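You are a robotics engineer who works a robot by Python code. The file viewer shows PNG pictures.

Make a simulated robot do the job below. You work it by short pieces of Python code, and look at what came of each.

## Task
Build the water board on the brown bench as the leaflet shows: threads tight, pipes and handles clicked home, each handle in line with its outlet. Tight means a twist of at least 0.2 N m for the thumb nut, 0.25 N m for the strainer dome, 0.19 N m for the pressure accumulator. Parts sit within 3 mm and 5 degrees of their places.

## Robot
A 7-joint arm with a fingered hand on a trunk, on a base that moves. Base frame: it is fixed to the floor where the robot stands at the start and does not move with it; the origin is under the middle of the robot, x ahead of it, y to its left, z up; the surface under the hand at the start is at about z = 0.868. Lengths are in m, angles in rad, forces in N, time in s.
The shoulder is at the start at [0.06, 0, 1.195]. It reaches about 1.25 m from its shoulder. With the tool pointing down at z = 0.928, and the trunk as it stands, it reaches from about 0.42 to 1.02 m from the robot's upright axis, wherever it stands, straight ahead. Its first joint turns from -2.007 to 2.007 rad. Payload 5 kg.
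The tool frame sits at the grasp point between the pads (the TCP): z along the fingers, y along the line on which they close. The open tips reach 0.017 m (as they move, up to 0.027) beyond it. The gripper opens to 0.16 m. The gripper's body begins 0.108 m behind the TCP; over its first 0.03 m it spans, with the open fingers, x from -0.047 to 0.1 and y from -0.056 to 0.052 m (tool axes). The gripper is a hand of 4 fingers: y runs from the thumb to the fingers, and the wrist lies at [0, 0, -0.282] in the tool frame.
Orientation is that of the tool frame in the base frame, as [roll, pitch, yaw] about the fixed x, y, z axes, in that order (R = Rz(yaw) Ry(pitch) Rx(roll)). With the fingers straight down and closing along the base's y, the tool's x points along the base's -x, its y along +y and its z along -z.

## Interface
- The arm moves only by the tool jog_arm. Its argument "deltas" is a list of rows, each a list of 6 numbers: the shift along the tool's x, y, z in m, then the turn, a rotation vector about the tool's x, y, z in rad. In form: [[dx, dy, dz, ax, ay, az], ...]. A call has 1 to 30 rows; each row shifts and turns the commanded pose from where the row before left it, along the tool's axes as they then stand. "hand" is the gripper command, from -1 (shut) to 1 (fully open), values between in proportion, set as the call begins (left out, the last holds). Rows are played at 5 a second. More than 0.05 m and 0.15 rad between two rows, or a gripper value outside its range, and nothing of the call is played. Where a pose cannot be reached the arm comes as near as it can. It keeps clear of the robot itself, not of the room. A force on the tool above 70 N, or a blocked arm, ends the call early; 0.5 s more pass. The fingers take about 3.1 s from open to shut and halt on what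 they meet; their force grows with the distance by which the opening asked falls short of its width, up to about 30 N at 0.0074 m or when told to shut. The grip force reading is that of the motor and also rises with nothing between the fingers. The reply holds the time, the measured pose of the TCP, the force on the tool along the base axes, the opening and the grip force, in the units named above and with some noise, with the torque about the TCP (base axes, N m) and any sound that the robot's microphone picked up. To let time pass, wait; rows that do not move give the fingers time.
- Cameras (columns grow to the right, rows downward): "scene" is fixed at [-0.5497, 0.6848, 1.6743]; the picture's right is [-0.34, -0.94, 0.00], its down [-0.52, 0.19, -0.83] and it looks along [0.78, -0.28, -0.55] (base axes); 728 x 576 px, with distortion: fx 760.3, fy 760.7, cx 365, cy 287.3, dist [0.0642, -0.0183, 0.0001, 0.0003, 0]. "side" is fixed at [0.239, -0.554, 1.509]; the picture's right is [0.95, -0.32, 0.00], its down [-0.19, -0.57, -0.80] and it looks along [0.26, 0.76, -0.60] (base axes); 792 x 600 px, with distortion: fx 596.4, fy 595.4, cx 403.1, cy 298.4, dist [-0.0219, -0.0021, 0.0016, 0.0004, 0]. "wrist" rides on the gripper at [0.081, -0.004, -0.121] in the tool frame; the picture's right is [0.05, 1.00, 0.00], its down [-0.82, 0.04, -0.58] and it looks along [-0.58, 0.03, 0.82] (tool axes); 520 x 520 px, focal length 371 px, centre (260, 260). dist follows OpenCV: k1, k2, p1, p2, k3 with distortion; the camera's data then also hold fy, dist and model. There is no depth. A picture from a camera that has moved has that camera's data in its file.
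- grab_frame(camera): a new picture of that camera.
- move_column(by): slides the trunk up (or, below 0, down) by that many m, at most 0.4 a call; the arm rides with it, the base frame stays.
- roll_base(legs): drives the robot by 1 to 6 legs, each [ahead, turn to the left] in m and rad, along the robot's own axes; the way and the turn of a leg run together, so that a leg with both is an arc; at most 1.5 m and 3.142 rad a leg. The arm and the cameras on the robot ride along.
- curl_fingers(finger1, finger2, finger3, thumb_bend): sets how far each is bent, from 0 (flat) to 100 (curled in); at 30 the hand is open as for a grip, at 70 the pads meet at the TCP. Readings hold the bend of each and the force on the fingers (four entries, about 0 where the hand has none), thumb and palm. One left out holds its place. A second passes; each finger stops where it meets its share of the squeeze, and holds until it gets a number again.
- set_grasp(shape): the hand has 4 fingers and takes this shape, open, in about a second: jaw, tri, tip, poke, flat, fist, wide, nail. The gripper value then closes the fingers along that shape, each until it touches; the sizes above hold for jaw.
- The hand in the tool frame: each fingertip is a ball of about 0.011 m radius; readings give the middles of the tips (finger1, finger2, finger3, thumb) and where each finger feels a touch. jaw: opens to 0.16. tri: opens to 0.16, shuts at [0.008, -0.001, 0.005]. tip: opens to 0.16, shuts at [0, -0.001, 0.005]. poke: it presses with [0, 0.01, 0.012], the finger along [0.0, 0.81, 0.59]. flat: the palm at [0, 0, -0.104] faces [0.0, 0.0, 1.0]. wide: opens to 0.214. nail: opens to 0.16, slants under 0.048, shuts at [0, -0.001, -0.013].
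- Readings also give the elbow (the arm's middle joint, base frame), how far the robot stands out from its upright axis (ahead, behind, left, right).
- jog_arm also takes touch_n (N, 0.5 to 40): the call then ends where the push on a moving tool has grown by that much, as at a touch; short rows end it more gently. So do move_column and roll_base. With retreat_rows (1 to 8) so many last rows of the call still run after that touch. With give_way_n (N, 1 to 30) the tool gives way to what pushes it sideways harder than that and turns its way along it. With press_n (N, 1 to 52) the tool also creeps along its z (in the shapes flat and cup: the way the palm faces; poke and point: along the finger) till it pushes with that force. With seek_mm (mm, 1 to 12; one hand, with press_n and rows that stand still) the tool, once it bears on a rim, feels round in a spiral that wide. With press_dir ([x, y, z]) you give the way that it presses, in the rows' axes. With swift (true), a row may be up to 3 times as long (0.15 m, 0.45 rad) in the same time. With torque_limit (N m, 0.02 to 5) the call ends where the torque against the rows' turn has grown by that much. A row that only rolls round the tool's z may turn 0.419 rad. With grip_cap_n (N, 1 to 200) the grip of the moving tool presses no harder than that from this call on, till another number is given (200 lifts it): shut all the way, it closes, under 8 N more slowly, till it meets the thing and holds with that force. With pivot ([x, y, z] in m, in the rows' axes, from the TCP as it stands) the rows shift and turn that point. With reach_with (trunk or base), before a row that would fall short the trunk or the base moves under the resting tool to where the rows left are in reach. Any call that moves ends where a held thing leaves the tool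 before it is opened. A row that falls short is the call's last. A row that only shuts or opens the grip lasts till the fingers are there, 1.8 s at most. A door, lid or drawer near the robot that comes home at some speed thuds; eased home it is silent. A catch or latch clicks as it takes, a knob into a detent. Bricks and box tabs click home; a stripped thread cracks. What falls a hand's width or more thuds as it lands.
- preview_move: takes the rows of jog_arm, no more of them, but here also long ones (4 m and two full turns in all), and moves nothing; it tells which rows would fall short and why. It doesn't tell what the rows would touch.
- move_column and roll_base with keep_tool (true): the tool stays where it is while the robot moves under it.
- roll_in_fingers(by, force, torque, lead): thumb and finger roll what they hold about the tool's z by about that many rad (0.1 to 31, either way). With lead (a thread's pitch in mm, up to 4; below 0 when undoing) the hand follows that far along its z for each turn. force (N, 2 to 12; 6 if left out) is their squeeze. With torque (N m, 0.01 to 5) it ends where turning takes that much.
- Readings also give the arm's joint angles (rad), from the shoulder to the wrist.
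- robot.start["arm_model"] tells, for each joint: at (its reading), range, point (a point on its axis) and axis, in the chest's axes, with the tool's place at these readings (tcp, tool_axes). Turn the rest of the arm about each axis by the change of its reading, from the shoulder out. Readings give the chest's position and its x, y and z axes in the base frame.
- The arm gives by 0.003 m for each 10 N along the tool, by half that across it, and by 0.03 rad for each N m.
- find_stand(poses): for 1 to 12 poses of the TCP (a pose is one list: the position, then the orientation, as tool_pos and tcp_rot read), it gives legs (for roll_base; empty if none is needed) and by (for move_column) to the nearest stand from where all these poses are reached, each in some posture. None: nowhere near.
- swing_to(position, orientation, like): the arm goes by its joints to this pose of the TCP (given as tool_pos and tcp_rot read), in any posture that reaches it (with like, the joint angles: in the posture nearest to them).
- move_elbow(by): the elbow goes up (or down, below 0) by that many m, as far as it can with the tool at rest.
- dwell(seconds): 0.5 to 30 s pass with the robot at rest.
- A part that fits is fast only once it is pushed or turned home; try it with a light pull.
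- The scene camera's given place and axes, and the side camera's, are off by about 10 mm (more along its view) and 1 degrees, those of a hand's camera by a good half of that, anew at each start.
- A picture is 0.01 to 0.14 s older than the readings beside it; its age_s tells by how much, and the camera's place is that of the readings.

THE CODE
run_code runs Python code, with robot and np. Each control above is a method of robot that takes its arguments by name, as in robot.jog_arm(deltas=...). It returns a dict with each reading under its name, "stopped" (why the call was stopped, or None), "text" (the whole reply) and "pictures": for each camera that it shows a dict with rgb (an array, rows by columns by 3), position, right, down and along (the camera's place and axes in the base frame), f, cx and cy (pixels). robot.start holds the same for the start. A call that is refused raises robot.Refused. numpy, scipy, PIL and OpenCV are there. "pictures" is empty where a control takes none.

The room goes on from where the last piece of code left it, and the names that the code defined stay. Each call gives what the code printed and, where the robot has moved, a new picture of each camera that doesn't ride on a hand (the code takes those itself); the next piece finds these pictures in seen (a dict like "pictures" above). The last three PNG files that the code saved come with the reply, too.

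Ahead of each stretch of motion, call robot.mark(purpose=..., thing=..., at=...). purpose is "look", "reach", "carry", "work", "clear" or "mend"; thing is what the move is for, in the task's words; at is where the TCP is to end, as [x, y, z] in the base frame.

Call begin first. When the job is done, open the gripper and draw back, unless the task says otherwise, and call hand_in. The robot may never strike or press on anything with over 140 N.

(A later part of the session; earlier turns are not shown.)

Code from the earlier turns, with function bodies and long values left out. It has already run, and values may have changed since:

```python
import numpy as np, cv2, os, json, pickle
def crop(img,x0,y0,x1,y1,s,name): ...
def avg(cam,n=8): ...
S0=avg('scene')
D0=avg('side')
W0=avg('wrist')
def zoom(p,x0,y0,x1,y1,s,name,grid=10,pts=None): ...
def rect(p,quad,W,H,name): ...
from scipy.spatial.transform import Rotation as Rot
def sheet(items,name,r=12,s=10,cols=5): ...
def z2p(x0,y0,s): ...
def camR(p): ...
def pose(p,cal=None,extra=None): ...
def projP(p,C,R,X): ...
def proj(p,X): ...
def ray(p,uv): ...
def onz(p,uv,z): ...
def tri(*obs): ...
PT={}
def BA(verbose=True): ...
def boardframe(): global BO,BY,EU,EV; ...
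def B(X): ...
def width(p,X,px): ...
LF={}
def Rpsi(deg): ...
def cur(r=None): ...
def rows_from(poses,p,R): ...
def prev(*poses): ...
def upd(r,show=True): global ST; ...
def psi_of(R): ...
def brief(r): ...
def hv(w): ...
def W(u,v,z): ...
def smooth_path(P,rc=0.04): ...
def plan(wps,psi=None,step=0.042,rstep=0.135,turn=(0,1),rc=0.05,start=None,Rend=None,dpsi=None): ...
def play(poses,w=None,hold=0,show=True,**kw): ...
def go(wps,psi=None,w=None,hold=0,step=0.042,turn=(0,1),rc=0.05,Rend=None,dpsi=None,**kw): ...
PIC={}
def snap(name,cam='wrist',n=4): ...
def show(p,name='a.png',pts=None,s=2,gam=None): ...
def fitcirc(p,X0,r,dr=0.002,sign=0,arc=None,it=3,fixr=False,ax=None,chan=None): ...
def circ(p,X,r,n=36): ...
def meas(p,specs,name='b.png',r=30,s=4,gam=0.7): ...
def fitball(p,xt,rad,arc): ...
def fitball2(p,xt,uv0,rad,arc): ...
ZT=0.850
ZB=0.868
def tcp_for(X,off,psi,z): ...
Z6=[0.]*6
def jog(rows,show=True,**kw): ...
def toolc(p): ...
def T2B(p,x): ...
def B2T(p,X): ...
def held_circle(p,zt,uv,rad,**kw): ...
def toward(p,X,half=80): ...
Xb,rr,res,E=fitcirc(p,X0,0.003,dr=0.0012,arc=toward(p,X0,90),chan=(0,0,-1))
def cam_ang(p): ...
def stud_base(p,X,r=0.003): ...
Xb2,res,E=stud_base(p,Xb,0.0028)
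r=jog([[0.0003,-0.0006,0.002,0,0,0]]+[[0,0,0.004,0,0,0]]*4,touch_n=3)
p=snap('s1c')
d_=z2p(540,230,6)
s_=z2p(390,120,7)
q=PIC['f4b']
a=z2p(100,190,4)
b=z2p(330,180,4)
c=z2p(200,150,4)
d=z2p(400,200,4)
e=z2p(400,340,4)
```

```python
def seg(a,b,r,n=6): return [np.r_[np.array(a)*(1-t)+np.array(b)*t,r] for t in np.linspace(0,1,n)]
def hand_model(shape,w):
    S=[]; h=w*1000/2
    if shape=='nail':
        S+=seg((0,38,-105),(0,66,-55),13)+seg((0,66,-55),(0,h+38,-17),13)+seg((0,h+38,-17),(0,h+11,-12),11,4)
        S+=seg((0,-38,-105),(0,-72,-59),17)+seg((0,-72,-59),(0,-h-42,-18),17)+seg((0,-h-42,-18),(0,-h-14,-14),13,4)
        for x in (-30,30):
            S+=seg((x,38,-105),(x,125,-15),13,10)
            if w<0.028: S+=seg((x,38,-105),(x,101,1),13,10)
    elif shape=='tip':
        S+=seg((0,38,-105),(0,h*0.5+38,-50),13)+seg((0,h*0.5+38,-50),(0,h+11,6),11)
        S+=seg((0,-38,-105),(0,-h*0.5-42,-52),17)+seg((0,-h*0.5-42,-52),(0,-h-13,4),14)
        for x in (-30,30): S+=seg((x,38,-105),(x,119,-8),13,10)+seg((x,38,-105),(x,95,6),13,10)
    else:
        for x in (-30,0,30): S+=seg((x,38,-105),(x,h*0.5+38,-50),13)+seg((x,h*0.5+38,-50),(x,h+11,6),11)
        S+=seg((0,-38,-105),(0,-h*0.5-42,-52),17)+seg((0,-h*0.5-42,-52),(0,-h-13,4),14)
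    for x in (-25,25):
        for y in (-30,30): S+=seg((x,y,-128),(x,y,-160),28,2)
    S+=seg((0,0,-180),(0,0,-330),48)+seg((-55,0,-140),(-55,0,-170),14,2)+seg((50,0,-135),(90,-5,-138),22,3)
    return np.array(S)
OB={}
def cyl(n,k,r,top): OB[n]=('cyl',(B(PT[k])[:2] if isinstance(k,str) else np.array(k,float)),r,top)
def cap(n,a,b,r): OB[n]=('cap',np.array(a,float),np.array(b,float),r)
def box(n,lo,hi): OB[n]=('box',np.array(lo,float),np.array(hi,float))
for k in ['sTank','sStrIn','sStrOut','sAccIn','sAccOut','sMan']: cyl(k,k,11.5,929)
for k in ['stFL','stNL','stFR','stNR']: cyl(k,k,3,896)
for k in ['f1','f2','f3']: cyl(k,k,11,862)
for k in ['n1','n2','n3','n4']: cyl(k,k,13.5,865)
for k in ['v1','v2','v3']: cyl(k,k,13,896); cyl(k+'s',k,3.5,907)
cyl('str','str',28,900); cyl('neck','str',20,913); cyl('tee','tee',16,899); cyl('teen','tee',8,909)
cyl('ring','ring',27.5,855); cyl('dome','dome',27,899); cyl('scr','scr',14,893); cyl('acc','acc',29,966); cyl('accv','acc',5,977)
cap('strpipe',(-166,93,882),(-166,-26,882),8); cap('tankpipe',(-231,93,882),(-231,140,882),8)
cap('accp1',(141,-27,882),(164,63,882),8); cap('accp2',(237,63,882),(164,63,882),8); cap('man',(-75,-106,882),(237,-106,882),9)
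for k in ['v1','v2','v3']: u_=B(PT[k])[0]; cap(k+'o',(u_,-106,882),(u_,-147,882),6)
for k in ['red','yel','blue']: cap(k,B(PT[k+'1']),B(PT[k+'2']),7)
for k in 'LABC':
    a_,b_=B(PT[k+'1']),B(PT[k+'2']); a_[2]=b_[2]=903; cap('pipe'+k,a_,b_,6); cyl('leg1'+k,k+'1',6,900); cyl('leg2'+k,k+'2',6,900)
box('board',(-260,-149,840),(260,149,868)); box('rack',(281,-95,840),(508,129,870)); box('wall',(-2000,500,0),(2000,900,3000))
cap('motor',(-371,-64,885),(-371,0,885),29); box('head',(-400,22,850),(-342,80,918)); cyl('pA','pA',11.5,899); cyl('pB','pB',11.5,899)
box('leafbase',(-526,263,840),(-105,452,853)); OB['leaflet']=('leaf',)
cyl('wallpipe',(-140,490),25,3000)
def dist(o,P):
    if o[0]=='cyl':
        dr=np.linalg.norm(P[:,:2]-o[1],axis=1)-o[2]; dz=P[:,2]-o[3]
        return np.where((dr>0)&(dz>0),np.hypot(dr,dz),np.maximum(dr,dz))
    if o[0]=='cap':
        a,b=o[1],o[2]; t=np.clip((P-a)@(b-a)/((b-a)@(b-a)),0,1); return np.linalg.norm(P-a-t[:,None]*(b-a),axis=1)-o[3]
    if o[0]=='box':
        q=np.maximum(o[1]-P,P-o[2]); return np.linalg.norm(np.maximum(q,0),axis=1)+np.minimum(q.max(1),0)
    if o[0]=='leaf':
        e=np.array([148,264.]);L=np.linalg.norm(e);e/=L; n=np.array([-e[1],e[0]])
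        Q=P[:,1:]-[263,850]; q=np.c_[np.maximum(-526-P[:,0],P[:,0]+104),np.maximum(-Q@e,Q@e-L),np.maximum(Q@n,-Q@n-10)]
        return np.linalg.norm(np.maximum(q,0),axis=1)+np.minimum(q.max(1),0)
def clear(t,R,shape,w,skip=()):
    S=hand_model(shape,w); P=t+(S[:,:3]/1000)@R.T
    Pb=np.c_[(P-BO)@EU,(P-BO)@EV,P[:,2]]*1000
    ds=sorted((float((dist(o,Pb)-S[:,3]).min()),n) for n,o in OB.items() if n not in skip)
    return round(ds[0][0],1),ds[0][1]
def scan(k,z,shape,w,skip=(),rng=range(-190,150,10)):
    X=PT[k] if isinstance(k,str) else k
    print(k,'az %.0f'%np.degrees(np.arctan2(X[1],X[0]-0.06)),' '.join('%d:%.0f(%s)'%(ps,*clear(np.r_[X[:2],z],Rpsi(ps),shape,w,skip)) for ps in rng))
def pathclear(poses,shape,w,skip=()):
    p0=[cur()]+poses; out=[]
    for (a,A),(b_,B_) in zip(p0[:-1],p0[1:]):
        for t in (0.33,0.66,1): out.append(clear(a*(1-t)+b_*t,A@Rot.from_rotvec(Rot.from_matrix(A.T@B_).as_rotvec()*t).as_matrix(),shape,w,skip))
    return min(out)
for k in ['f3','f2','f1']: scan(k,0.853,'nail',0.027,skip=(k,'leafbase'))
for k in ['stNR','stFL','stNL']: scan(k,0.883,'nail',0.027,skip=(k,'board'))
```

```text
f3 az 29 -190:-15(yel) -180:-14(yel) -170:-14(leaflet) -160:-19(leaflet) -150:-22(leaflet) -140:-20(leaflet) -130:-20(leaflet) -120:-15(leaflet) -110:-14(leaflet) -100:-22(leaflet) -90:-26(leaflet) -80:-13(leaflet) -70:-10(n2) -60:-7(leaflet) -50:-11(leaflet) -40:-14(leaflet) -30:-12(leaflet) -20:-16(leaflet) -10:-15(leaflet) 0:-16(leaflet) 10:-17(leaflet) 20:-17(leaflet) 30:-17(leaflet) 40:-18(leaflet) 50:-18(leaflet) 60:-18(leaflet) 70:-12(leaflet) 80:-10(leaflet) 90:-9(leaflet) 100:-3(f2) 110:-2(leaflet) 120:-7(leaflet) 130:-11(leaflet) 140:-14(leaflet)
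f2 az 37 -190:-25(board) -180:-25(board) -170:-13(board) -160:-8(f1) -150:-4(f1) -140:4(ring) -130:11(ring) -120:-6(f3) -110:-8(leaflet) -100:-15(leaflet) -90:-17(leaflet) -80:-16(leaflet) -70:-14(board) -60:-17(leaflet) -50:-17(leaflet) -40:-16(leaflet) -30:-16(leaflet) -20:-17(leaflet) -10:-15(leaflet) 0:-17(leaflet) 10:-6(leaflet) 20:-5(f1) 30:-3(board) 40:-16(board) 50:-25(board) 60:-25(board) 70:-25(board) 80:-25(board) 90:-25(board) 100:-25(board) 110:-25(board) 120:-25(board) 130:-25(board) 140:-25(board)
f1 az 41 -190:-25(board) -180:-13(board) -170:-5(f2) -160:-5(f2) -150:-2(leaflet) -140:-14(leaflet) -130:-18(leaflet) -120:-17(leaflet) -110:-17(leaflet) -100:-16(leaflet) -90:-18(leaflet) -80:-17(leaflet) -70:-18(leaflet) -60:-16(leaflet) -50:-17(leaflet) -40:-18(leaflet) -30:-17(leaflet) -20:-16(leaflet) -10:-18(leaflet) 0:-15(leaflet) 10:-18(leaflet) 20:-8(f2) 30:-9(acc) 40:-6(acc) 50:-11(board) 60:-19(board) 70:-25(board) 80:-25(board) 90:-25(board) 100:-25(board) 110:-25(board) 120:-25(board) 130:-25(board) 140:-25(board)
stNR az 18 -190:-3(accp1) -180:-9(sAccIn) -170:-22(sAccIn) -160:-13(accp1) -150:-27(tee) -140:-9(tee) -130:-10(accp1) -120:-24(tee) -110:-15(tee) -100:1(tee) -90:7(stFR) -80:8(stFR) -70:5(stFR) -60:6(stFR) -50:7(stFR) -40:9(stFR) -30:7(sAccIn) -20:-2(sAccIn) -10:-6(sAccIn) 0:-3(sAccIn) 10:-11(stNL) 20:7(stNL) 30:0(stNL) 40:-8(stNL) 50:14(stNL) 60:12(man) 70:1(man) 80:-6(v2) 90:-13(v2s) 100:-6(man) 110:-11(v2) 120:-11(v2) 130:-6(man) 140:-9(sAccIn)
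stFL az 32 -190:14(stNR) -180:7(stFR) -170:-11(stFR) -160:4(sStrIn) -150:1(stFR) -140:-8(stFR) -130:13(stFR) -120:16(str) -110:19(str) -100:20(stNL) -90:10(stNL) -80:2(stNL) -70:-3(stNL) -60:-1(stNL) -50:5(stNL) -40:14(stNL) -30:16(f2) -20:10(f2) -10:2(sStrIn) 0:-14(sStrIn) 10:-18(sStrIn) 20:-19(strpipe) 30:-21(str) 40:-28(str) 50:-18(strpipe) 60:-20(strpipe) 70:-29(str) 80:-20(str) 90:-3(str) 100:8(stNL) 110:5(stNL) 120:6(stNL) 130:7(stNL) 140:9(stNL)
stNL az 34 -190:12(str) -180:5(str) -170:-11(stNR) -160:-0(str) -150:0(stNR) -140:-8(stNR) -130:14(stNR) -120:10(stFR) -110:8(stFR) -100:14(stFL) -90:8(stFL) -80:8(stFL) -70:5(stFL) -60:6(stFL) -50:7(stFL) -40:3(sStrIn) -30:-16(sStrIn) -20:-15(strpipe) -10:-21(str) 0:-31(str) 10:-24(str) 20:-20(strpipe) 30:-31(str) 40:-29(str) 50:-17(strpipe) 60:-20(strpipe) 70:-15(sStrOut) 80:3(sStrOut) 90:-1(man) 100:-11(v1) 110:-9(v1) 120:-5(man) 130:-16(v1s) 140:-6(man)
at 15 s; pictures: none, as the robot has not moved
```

```python
t,R=cur()
robot.mark(purpose='clear',thing='rubber foot',at=(t+[0,0,0.075]).tolist())
r=jog([Z6],hand=hv(0.034))
print(r['bend'],r['fingertips'])
r=go([t+[0.0,0.0,0.03],t+[0.02,0.02,0.085]],step=0.035)
p=snap('s1d'); show(p,gam=0.8)
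for k in ['f3','f2','f1']: scan(k,0.868,'tip',0.033,skip=(k,'leafbase'))
for k in ['stNR','stFL','stNL']: scan(k,0.887,'tip',0.033,skip=(k,'board'))
```

```text
t 16.9 p [0.5792 0.178  0.8836] psi -10.1 z [ 0.0007 -0.0017 -1.    ] F [-0.3, -0.3, 0.1] T [0.0, -0.01, 0.01] w 0.0338 g 0.0 stop: None
   extra {'mean force': [0.36, 0.07, 0.28], "joints allow a turn about the tool's z of": [5.061, -2.967]}
[2.0, 67.0, 1.0, 51.0] [[0.03, 0.1233, -0.0125], [0.0003, 0.0271, -0.0118], [-0.03, 0.1249, -0.0139], [0.0008, -0.0306, -0.0143]]
t 18.2 p [0.6003 0.199  0.9684] psi -10.1 z [ 0.0007 -0.0017 -1.    ] F [0.6, -0.2, 1.1] T [0.0, -0.04, -0.01] w 0.0339 g 0.1 stop: None
   extra {"joints allow a turn about the tool's z of": [5.061, -2.967]}
   err mm [ 0.9  0.8 -0.2] rot [ 0.0016 -0.001  -0.    ] rows 4
f3 az 29 -190:-14(yel) -180:-16(yel) -170:-12(leaflet) -160:-15(leaflet) -150:-17(leaflet) -140:-15(leaflet) -130:-8(leaflet) -120:-12(leaflet) -110:-21(leaflet) -100:-24(leaflet) -90:-19(leaflet) -80:-6(leaflet) -70:-2(n2) -60:-7(leaflet) -50:-10(leaflet) -40:-10(leaflet) -30:-15(leaflet) -20:-14(leaflet) -10:-14(leaflet) 0:-15(leaflet) 10:-18(leaflet) 20:-17(leaflet) 30:-18(leaflet) 40:-17(leaflet) 50:-18(leaflet) 60:-17(leaflet) 70:-11(leaflet) 80:-8(leaflet) 90:-2(leaflet) 100:4(leaflet) 110:-2(leaflet) 120:-7(leaflet) 130:-10(leaflet) 140:-10(leaflet)
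f2 az 37 -190:-19(board) -180:-19(board) -170:-10(board) -160:5(board) -150:9(f1) -140:13(f1) -130:16(f3) -120:2(f3) -110:-6(leaflet) -100:-17(leaflet) -90:-17(leaflet) -80:-17(leaflet) -70:-16(leaflet) -60:-17(leaflet) -50:-17(leaflet) -40:-17(leaflet) -30:-16(leaflet) -20:-17(leaflet) -10:-18(leaflet) 0:-13(leaflet) 10:0(leaflet) 20:11(f1) 30:0(board) 40:-15(tankpipe) 50:-19(board) 60:-19(board) 70:-19(board) 80:-22(sStrIn) 90:-19(board) 100:-19(board) 110:-21(sStrIn) 120:-19(board) 130:-19(board) 140:-19(board)
f1 az 41 -190:-19(board) -180:-10(board) -170:1(board) -160:11(f2) -150:-2(leaflet) -140:-16(leaflet) -130:-17(leaflet) -120:-17(leaflet) -110:-15(leaflet) -100:-17(leaflet) -90:-16(leaflet) -80:-17(leaflet) -70:-17(leaflet) -60:-18(leaflet) -50:-16(leaflet) -40:-17(leaflet) -30:-18(leaflet) -20:-17(leaflet) -10:-16(leaflet) 0:-17(leaflet) 10:-12(leaflet) 20:2(leaflet) 30:-4(acc) 40:0(acc) 50:-10(board) 60:-19(board) 70:-19(board) 80:-19(board) 90:-19(board) 100:-19(board) 110:-20(sStrIn) 120:-19(board) 130:-19(board) 140:-20(sStrIn)
stNR az 18 -190:-7(accp1) -180:-9(sAccIn) -170:-22(sAccIn) -160:-18(accp1) -150:-21(tee) -140:-9(accp1) -130:-15(accp1) -120:-19(tee) -110:-15(tee) -100:1(tee) -90:3(stFR) -80:5(stFR) -70:14(stFR) -60:10(stFR) -50:4(stFR) -40:5(stFR) -30:14(stFR) -20:11(stFL) -10:13(sAccIn) 0:7(stNL) 10:-7(stNL) 20:9(stNL) 30:3(stNL) 40:-6(stNL) 50:13(stNL) 60:14(man) 70:3(man) 80:-6(v2) 90:-14(v2) 100:-8(man) 110:-10(v2) 120:-14(v2) 130:-8(man) 140:-9(sAccIn)
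stFL az 32 -190:18(stNR) -180:7(stFR) -170:-7(stFR) -160:9(stFR) -150:3(stFR) -140:-6(stFR) -130:12(stFR) -120:23(ring) -110:29(ring) -100:26(ring) -90:22(ring) -80:20(stNL) -70:18(stNL) -60:15(f2) -50:13(f2) -40:20(f2) -30:20(f2) -20:13(f2) -10:2(sStrIn) 0:-14(sStrIn) 10:-19(strpipe) 20:-17(strpipe) 30:-19(str) 40:-28(neck) 50:-19(strpipe) 60:-18(str) 70:-27(neck) 80:-18(str) 90:-3(str) 100:5(stNL) 110:14(stNL) 120:10(stNL) 130:4(stNL) 140:5(stNL)
stNL az 34 -190:17(man) -180:7(stNR) -170:-7(stNR) -160:9(stNR) -150:3(stNR) -140:-6(stNR) -130:13(stNR) -120:16(stFR) -110:13(stFR) -100:10(stFL) -90:4(stFL) -80:5(stFL) -70:14(stFL) -60:10(stFL) -50:4(stFL) -40:3(sStrIn) -30:-16(sStrIn) -20:-12(sStrIn) -10:-24(str) 0:-32(str) 10:-23(str) 20:-18(strpipe) 30:-32(str) 40:-32(str) 50:-19(strpipe) 60:-16(sStrOut) 70:-14(sStrOut) 80:3(sStrOut) 90:-4(man) 100:-14(v1) 110:-8(v1) 120:-6(man) 130:-14(v1) 140:-7(man)
at 18 s; pictures: scene, side, a.png
```

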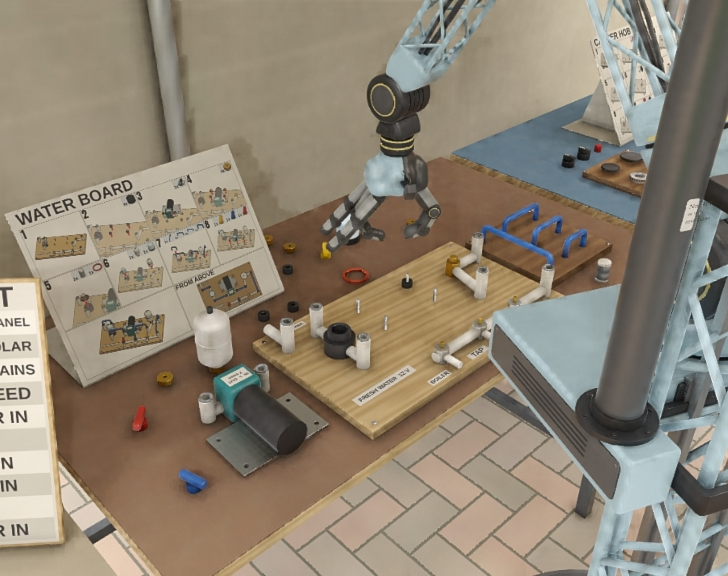

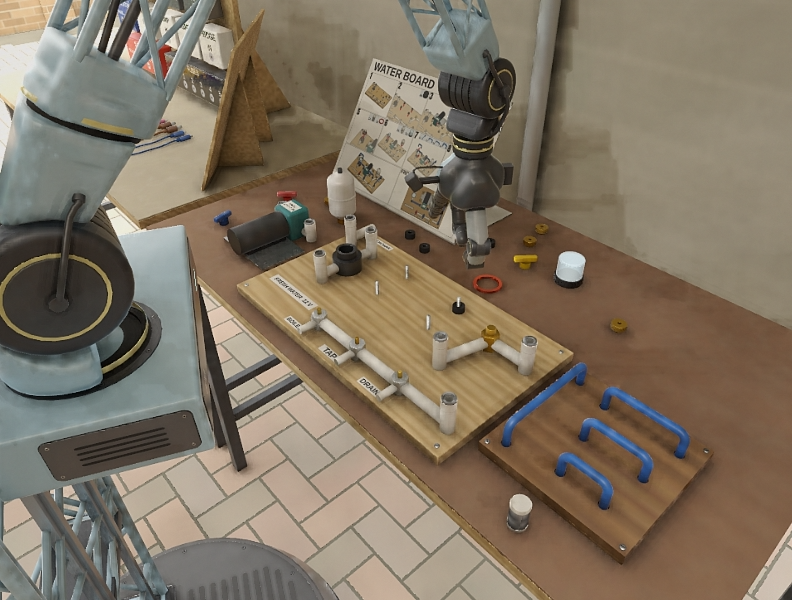

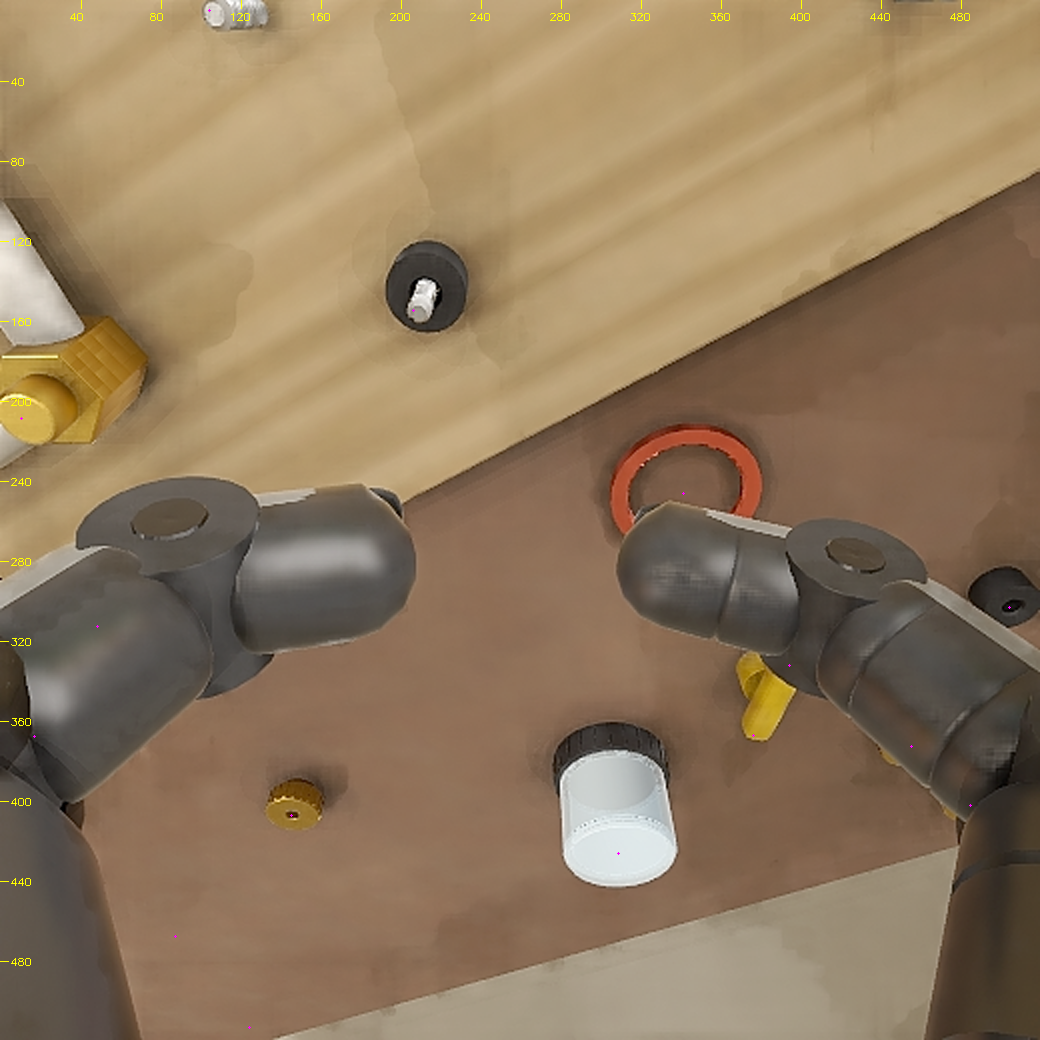

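```python
cyl('stFR_f','stFR',11,880)
tgt=tcp_for(PT['f2'],(0,-0.001),20,0.925)
robot.mark(purpose='reach',thing='rubber foot',at=tgt.tolist())
r=upd(robot.set_grasp(shape='tip')); print(r['bend'],r['fingertips'])
ps=plan([tgt+[-0.005,-0.02,0.065],tgt],psi=20,step=0.025)
print(pathclear(ps,'tip',0.1),pathclear(ps,'tip',0.04),len(ps))
```

```text
t 19.1 p [0.6002 0.1988 0.9681] psi -10.1 z [ 0.0007 -0.0017 -1.    ] F [-0.2, -0.2, 0.3] T [0.01, 0.03, 0.0] w 0.1579 g 0.0 stop: None
[2.0, 31.0, 1.0, 32.0] [[0.0303, 0.1216, -0.0131], [0.0005, 0.0889, 0.0074], [-0.03, 0.1249, -0.0139], [0.0006, -0.087, 0.0056]]
(32.7, 'tankpipe') (32.7, 'tankpipe') 11
at 19 s; pictures: scene, side
```

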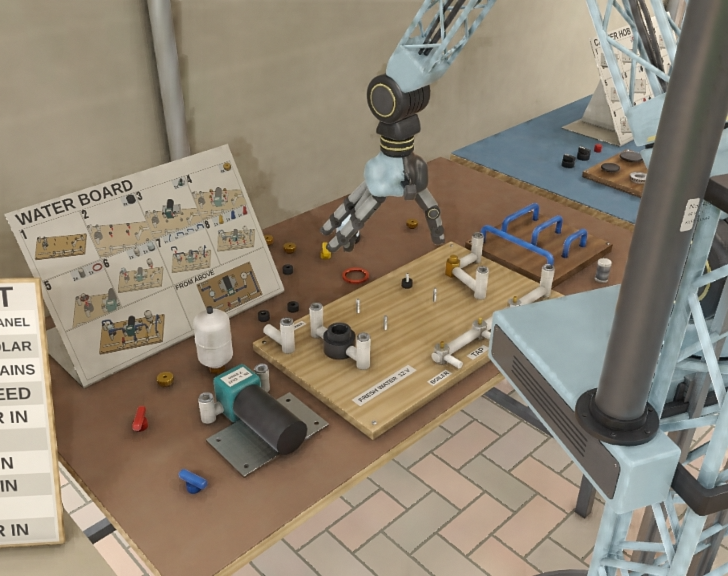

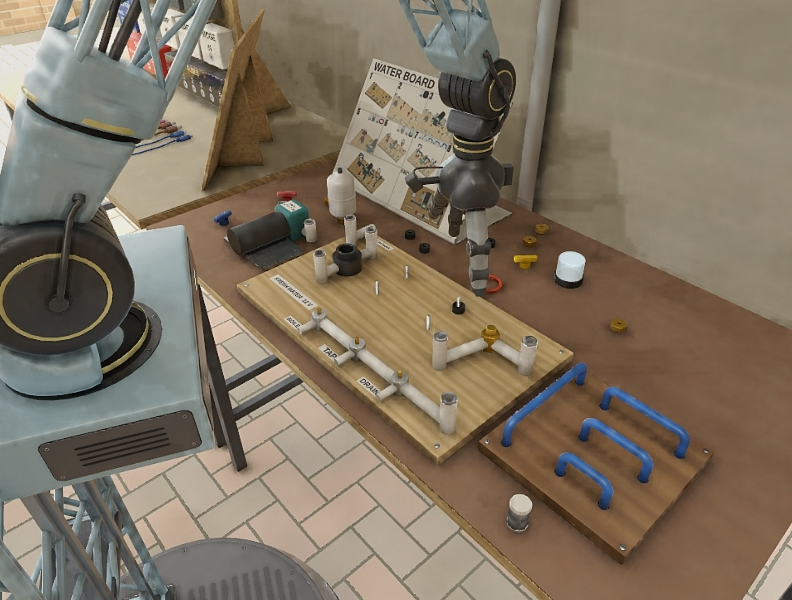

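```python
r=play(ps,w=0.036,hold=2); print(r['bend'],r['fingertips'])
p=snap('f2a'); show(p,gam=0.8)
def foot_xy(p,X,top=0.8622):
    X0=np.r_[X[:2],top]
    C,_=pose(p); a=np.degrees(np.arctan2(C[1]-X[1],C[0]-X[0]))
    X1,r1,res1,E1=fitcirc(p,X0,0.011,dr=0.004,arc=(a+100,a+260),chan=(1,0,0),fixr=True,it=4)
    X2,r2,res2,E2=fitcirc(p,np.r_[X1[:2],top-0.012],0.011,dr=0.002,arc=(a-80,a+80),chan=(1,0,0),fixr=True)
    return np.r_[(X1[:2]+X2[:2])/2,top],np.round((X1-X2)[:2]*1000,1),np.r_[E1,E2]
its=[]
for k in ['f2','f1']:
    X,dd_,E=foot_xy(p,PT[k]); print(k,X,dd_,(X-PT[k])*1000); its.append((k,p,proj(p,X),E,0.7))
sheet(its,'b.png',r=40,s=5,cols=2)
```

```text
t 22.2 p [0.5971 0.4032 0.9234] psi 20.1 z [-0.0022 -0.0057 -1.    ] F [0.7, 0.5, -0.3] T [0.02, 0.01, 0.02] w 0.0369 g 0.0 stop: None
   extra {'mean force': [0.26, -0.36, -0.15], "joints allow a turn about the tool's z of": [5.061, -2.618]}
   err mm [-3.3  1.3 -1.6] rot [ 0.0046  0.004  -0.0025] rows 13
[5.0, 63.0, 3.0, 60.0] [[0.0298, 0.1194, -0.0102], [-0.0005, 0.0255, 0.006], [-0.0298, 0.1239, -0.0121], [0.0003, -0.0321, 0.004]]
f2 [0.6024 0.4032 0.8622] [-0.2 -0.1] [ 1.6538  2.2536 -0.1695]
f1 [0.589  0.4625 0.8622] [-1.3 -1. ] [-1.311   2.2556 -0.1821]
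at 22 s; pictures: scene, side, a.png, b.png
```

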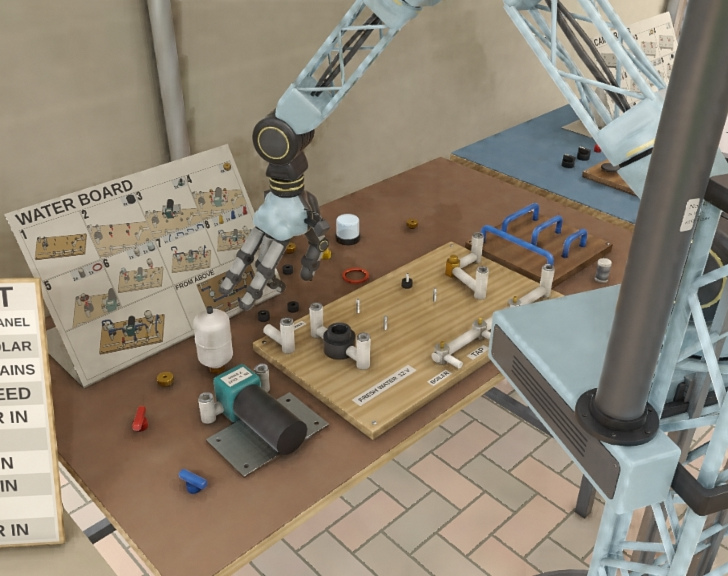

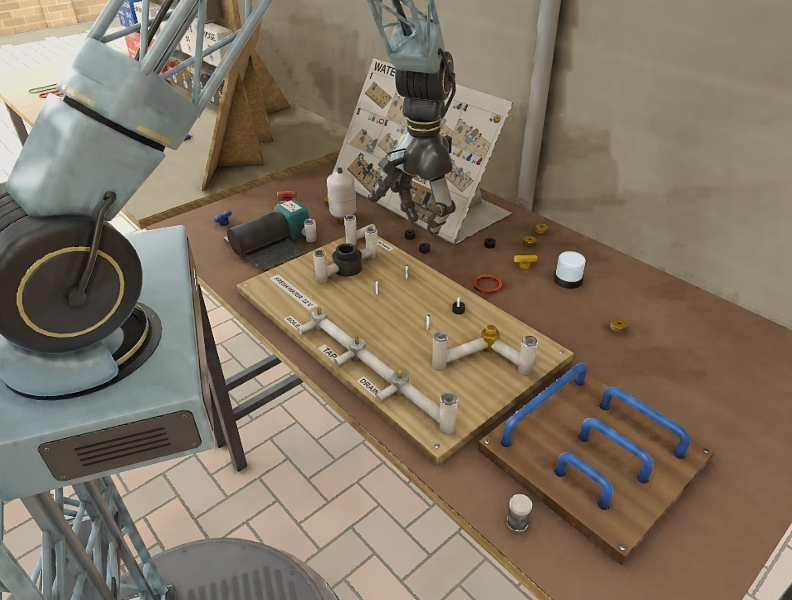

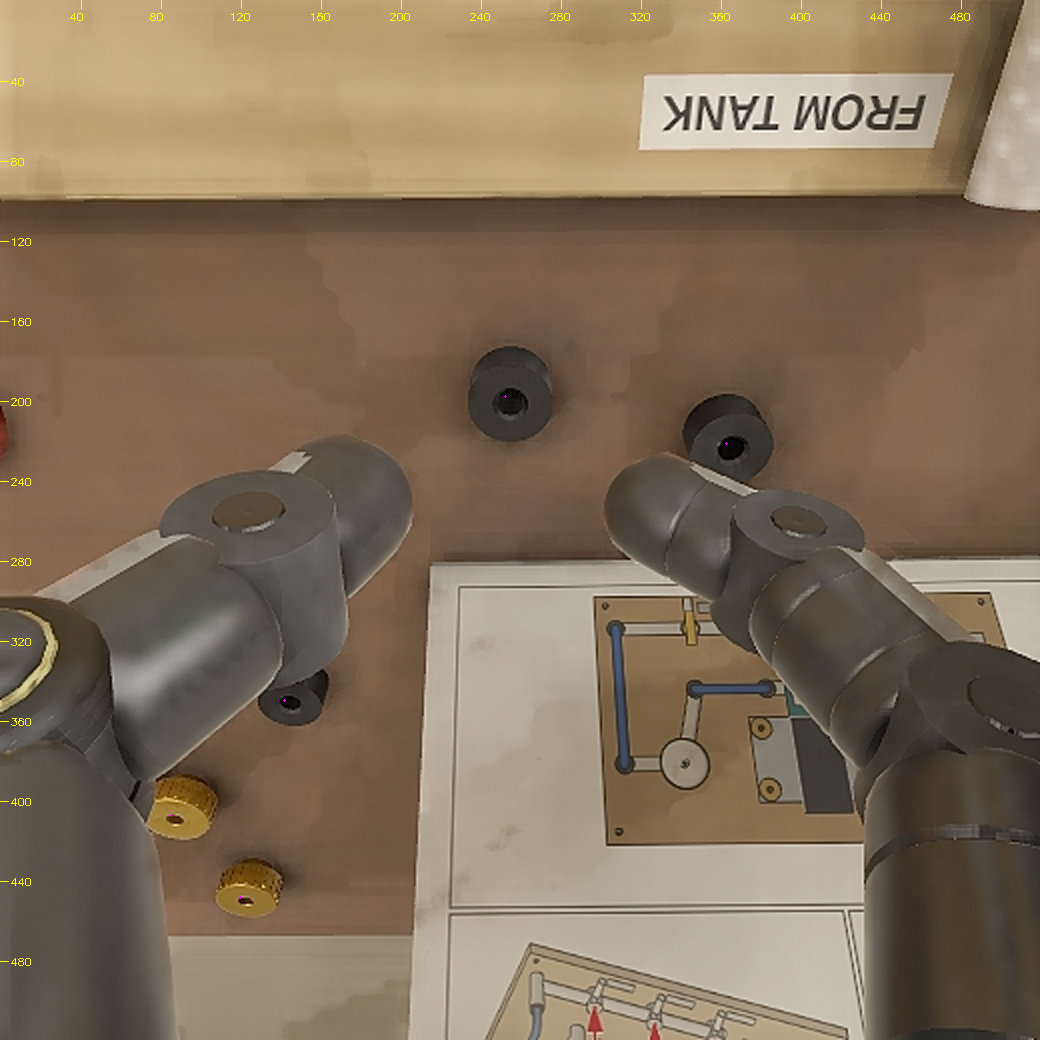

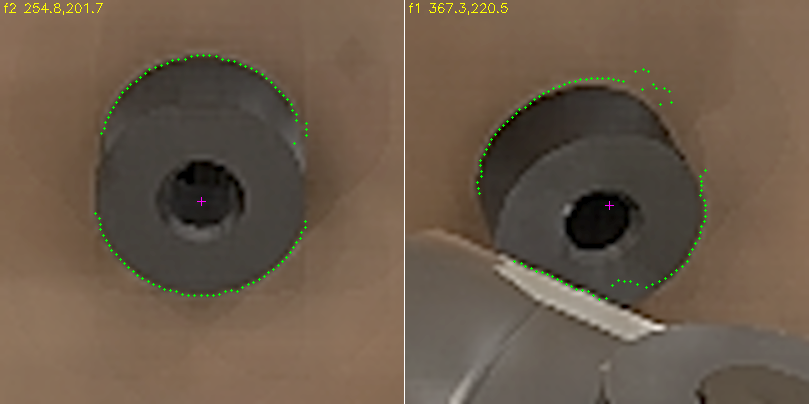

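```python
def est(p):
    t1,R1=toolc(p); t2,R2=p['tool']
    return t1,Rot.from_matrix([R1,R2]).mean().as_matrix()
def rel(p,wps,psi=None,w=None,hold=0,step=0.03,Rend=None,rc=0.02,turn=(0,1),**kw):
    st=est(p); ps=plan(wps,psi,step=step,start=st,Rend=Rend,rc=rc,turn=turn)
    rows=rows_from(ps,*st)+[Z6]*hold
    if w is not None: kw['hand']=hv(w)
    r=jog(rows,**kw); print('   err mm',np.round((cur()[0]-ps[-1][0])*1000,1)); return r
X,_,_=foot_xy(p,PT['f2'])
tgt=tcp_for(X,(0,-0.002),20,0.8695)
robot.mark(purpose='reach',thing='rubber foot',at=tgt.tolist())
r=rel(p,[tgt+[0,0,0.025],tgt],psi=20,step=0.02)
p=snap('f2b'); X2,dd_,E=foot_xy(p,X); print(X2,dd_,B2T(p,X2),toolc(p)[0]); print(r['fingertips'],r['finger forces'])
zoom(p,130,160,390,360,4,'a.png',20,E)
```

```text
t 23.5 p [0.6036 0.4017 0.868 ] psi 20.3 z [-0.0016  0.0043 -1.    ] F [-0.4, 0.1, 0.2] T [0.01, 0.01, 0.01] w 0.0369 g 0.1 stop: None
   extra {"joints allow a turn about the tool's z of": [5.061, -2.618]}
   err mm [ 1.9 -3.4 -1.5]
[0.6028 0.402  0.8622] [-0.1 -0.1] [ 0.0005 -0.0009  0.0073] [0.6029 0.403  0.8695]
[[0.0302, 0.1207, -0.013], [0.0002, 0.0294, 0.0063], [-0.0305, 0.1249, -0.0146], [-0.0002, -0.0312, 0.0042]] [0.0, 0.0, 0.1, 0.0, 0.0, 0.0]
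at 23 s; pictures: scene, side, a.png
```

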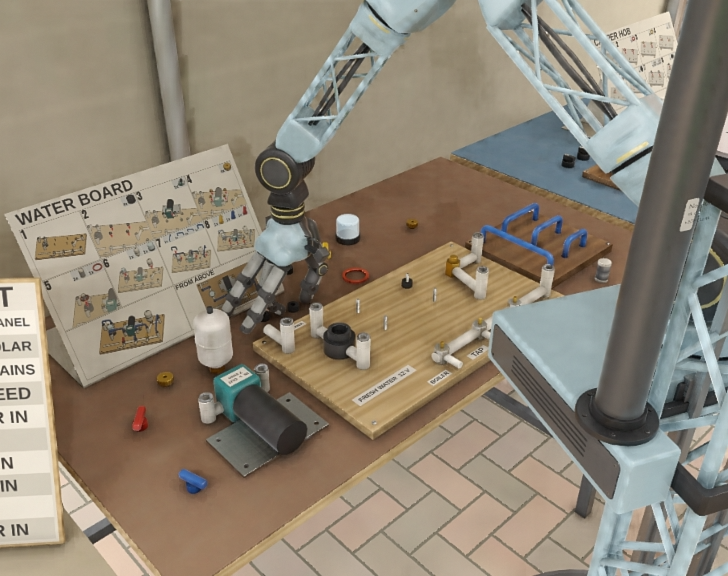

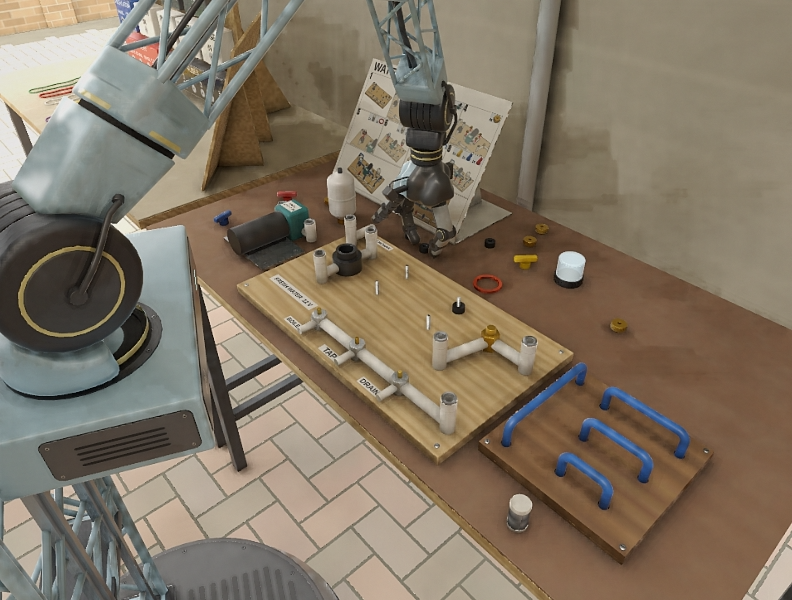

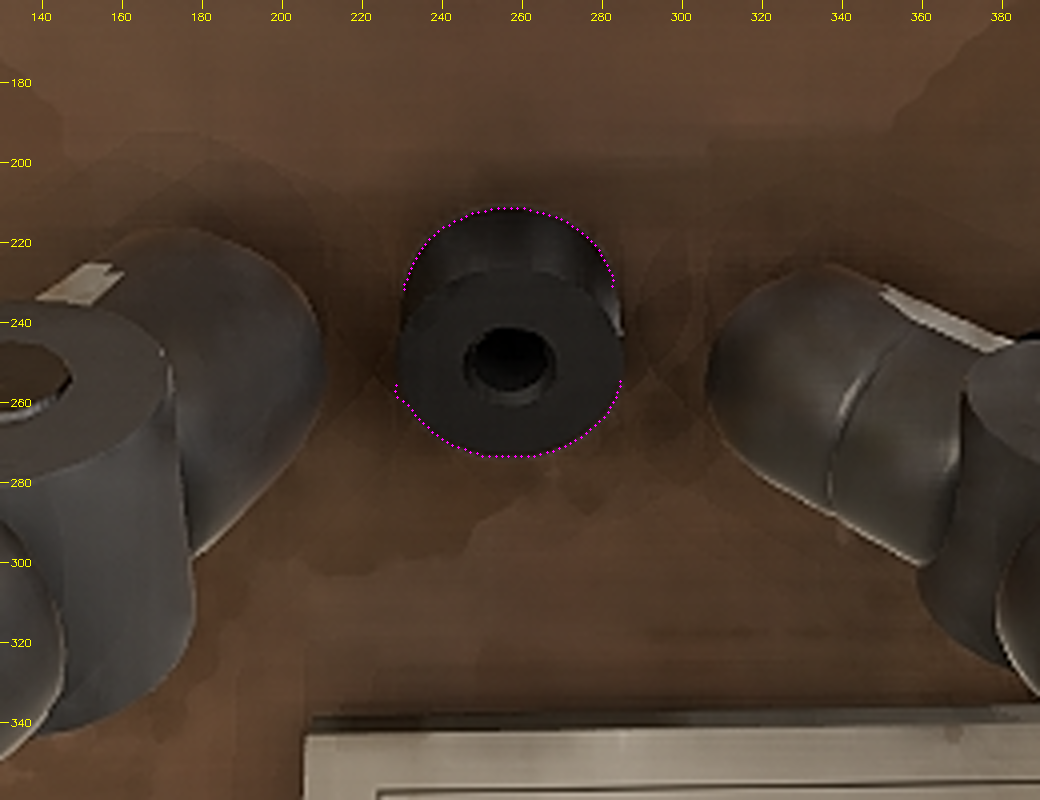

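```python
r=jog([[0,0,0.0008,0,0,0]]+[Z6]*5,hand=-1,grip_cap_n=6)
print(r['bend'],r['fingertips'],r['finger forces'])
pg=snap('f2c'); zgrip=(toolc(pg)[0][2]+cur()[0][2])/2; print(zgrip)
def held_foot(p,zbot,uv=(256,250)):
    xa,ra,res,E=held_circle(p,zbot-0.012,uv,0.011,dr=0.003,arc=(135,225),chan=(1,0,0),fixr=True,it=4)
    t,R=toolc(p); X,rr,res,E2=fitcirc(p,T2B(p,xa+[0,0,0.012]),0.011,dr=0.002,ax=(R[:,0],R[:,1]),arc=(-70,70),chan=(1,0,0),fixr=True,it=4)
    xb=B2T(p,X); return xb,xa,np.r_[E,E2]
ZBOT=zgrip-ZT
xb,xa,E=held_foot(pg,ZBOT); print(xb,xa)
zoom(pg,130,160,390,360,4,'a.png',20,E)
```

```text
t 26.2 p [0.6038 0.402  0.8679] psi 20.3 z [-0.0007  0.0047 -1.    ] F [-0.7, 0.5, 0.2] T [0.01, -0.01, -0.02] w 0.0188 g 6.0 stop: None
   extra {'mean force': [-0.17, 0.0, 0.1], 'touch': [None, [-0.0005, 0.0107, 0.0069], None, [0.0002, -0.0111, 0.0066]], "joints allow a turn about the tool's z of": [5.061, -2.618]}
[23.0, 66.0, 24.0, 66.0] [[0.0301, 0.0991, 0.0035], [0.0001, 0.0196, 0.0069], [-0.0291, 0.0976, 0.0031], [-0.0006, -0.021, 0.0038]] [0.1, 4.7, 0.0, 0.0, 4.6, 0.0]
0.8686814284337456
[0.0009 0.0002 0.0187] [0.0012 0.0003 0.0067]
at 26 s; pictures: scene, side, a.png
```

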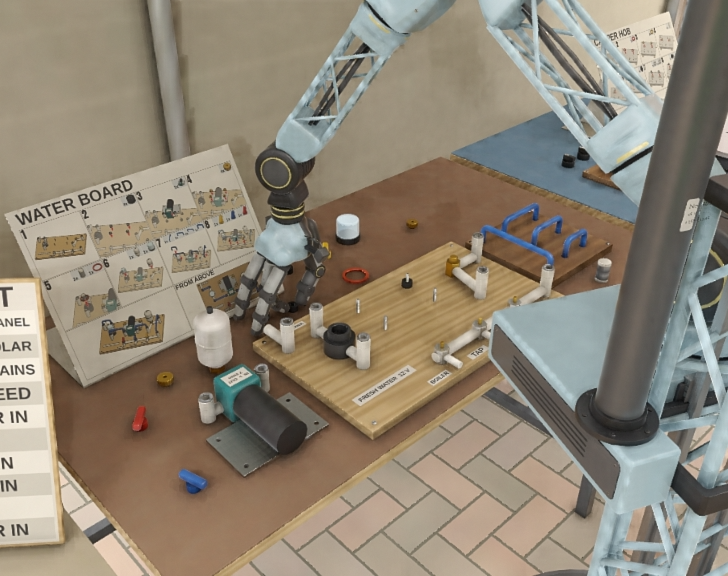

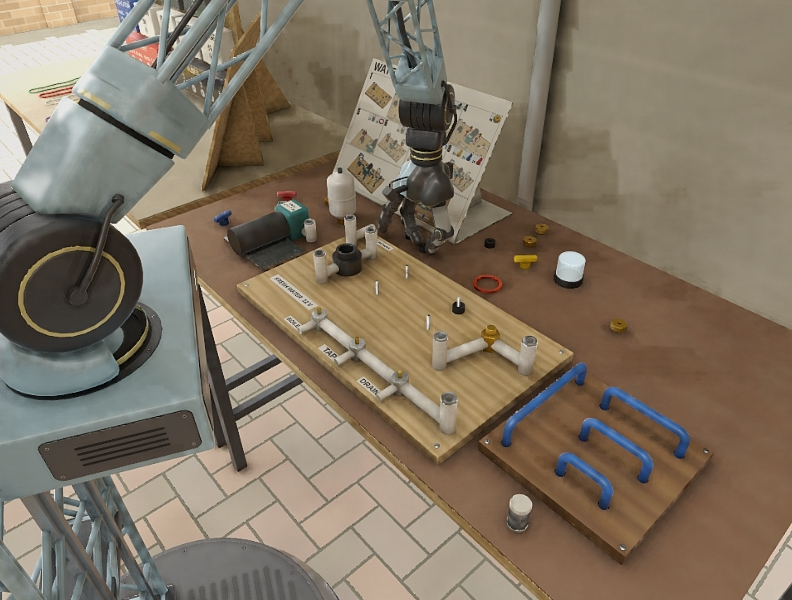

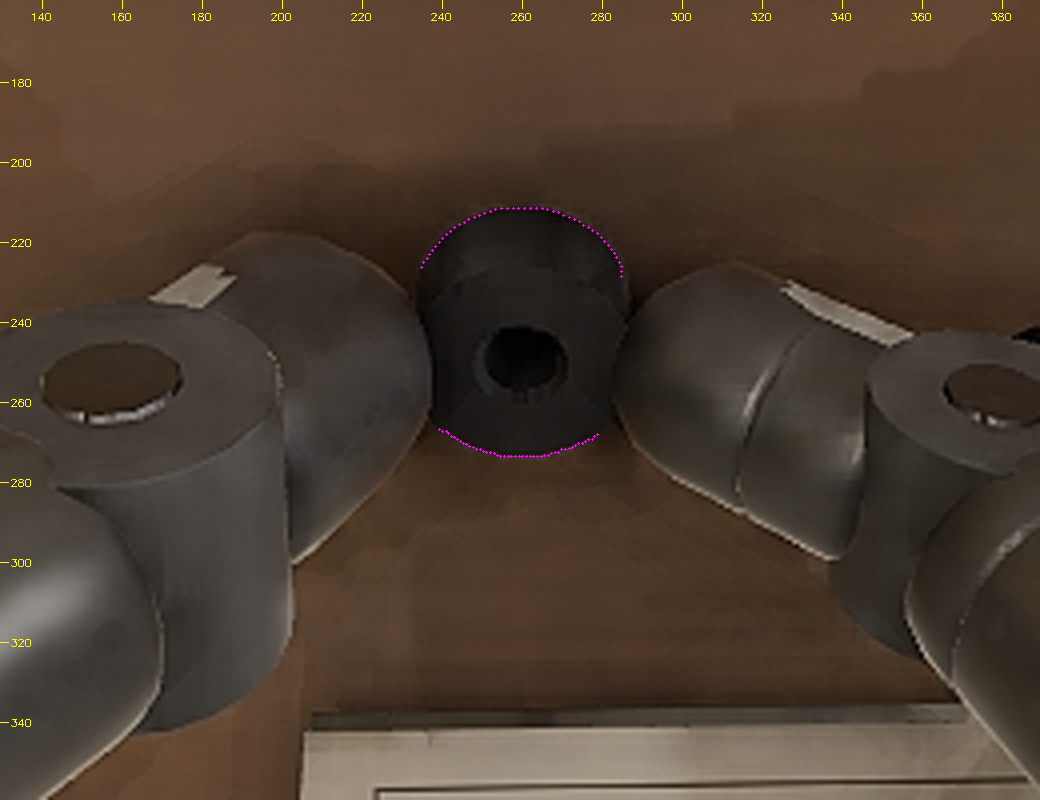

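```python
OB.pop('f2')
def carry_foot(k,psi,via,off,Rend=None):
    tgt=tcp_for(PT[k],off,psi,0.896+ZBOT+0.008)
    robot.mark(purpose='carry',thing='rubber foot',at=np.r_[tgt[:2],ZB+ZBOT].tolist())
    ps=plan(via+[tgt+[0,0,0.035],tgt],psi=psi,turn=(0.2,0.85),rc=0.035,step=0.035,Rend=Rend)
    return ps
t,R=cur()
ps=carry_foot('stNR',-10,[t+[0,0,0.085]],xb)
print(pathclear(ps,'tip',0.02,skip=('stNR','leafbase')),len(ps))
r=play(ps,hold=1)
def stud_meas(name,k):
    p=snap(name); xb,xa,E=held_foot(p,ZBOT)
    Xb,res,E2=stud_base(p,PT[k],0.0028); s=B2T(p,np.r_[Xb[:2],0.896])
    print('held',xb,xa,'stud',Xb,(Xb-PT[k])[:2]*1000,'res %.2f'%(res*1000),'tool',s,'delta',s-xb)
    zoom(p,160,140,360,320,5,'a.png',20,np.r_[E,E2]); return s-xb
dl=stud_meas('s2a','stNR')
```

```text
(14.5, 'leaflet') 12
t 29.1 p [0.5118 0.1486 0.925 ] psi -10.7 z [ 0.0056 -0.0027 -1.    ] F [0.4, -0.7, 1.0] T [0.0, 0.01, 0.02] w 0.0187 g 5.8 stop: None
   extra {'touch': [None, [-0.0022, 0.0113, 0.007], None, [0.001, -0.0114, 0.0072]], "joints allow a turn about the tool's z of": [5.236, -2.967]}
   err mm [-3.   1.7  2.3] rot [ 0.0016 -0.006   0.0121] rows 13
held [0.0008 0.0003 0.0187] [0.0012 0.0002 0.0067] stud [0.5139 0.1496 0.868 ] [-0.0192  2.2575] res 0.08 tool [-0.0027  0.0001  0.0279] delta [-0.0035 -0.0002  0.0093]
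at 29 s; pictures: scene, side, a.png
```

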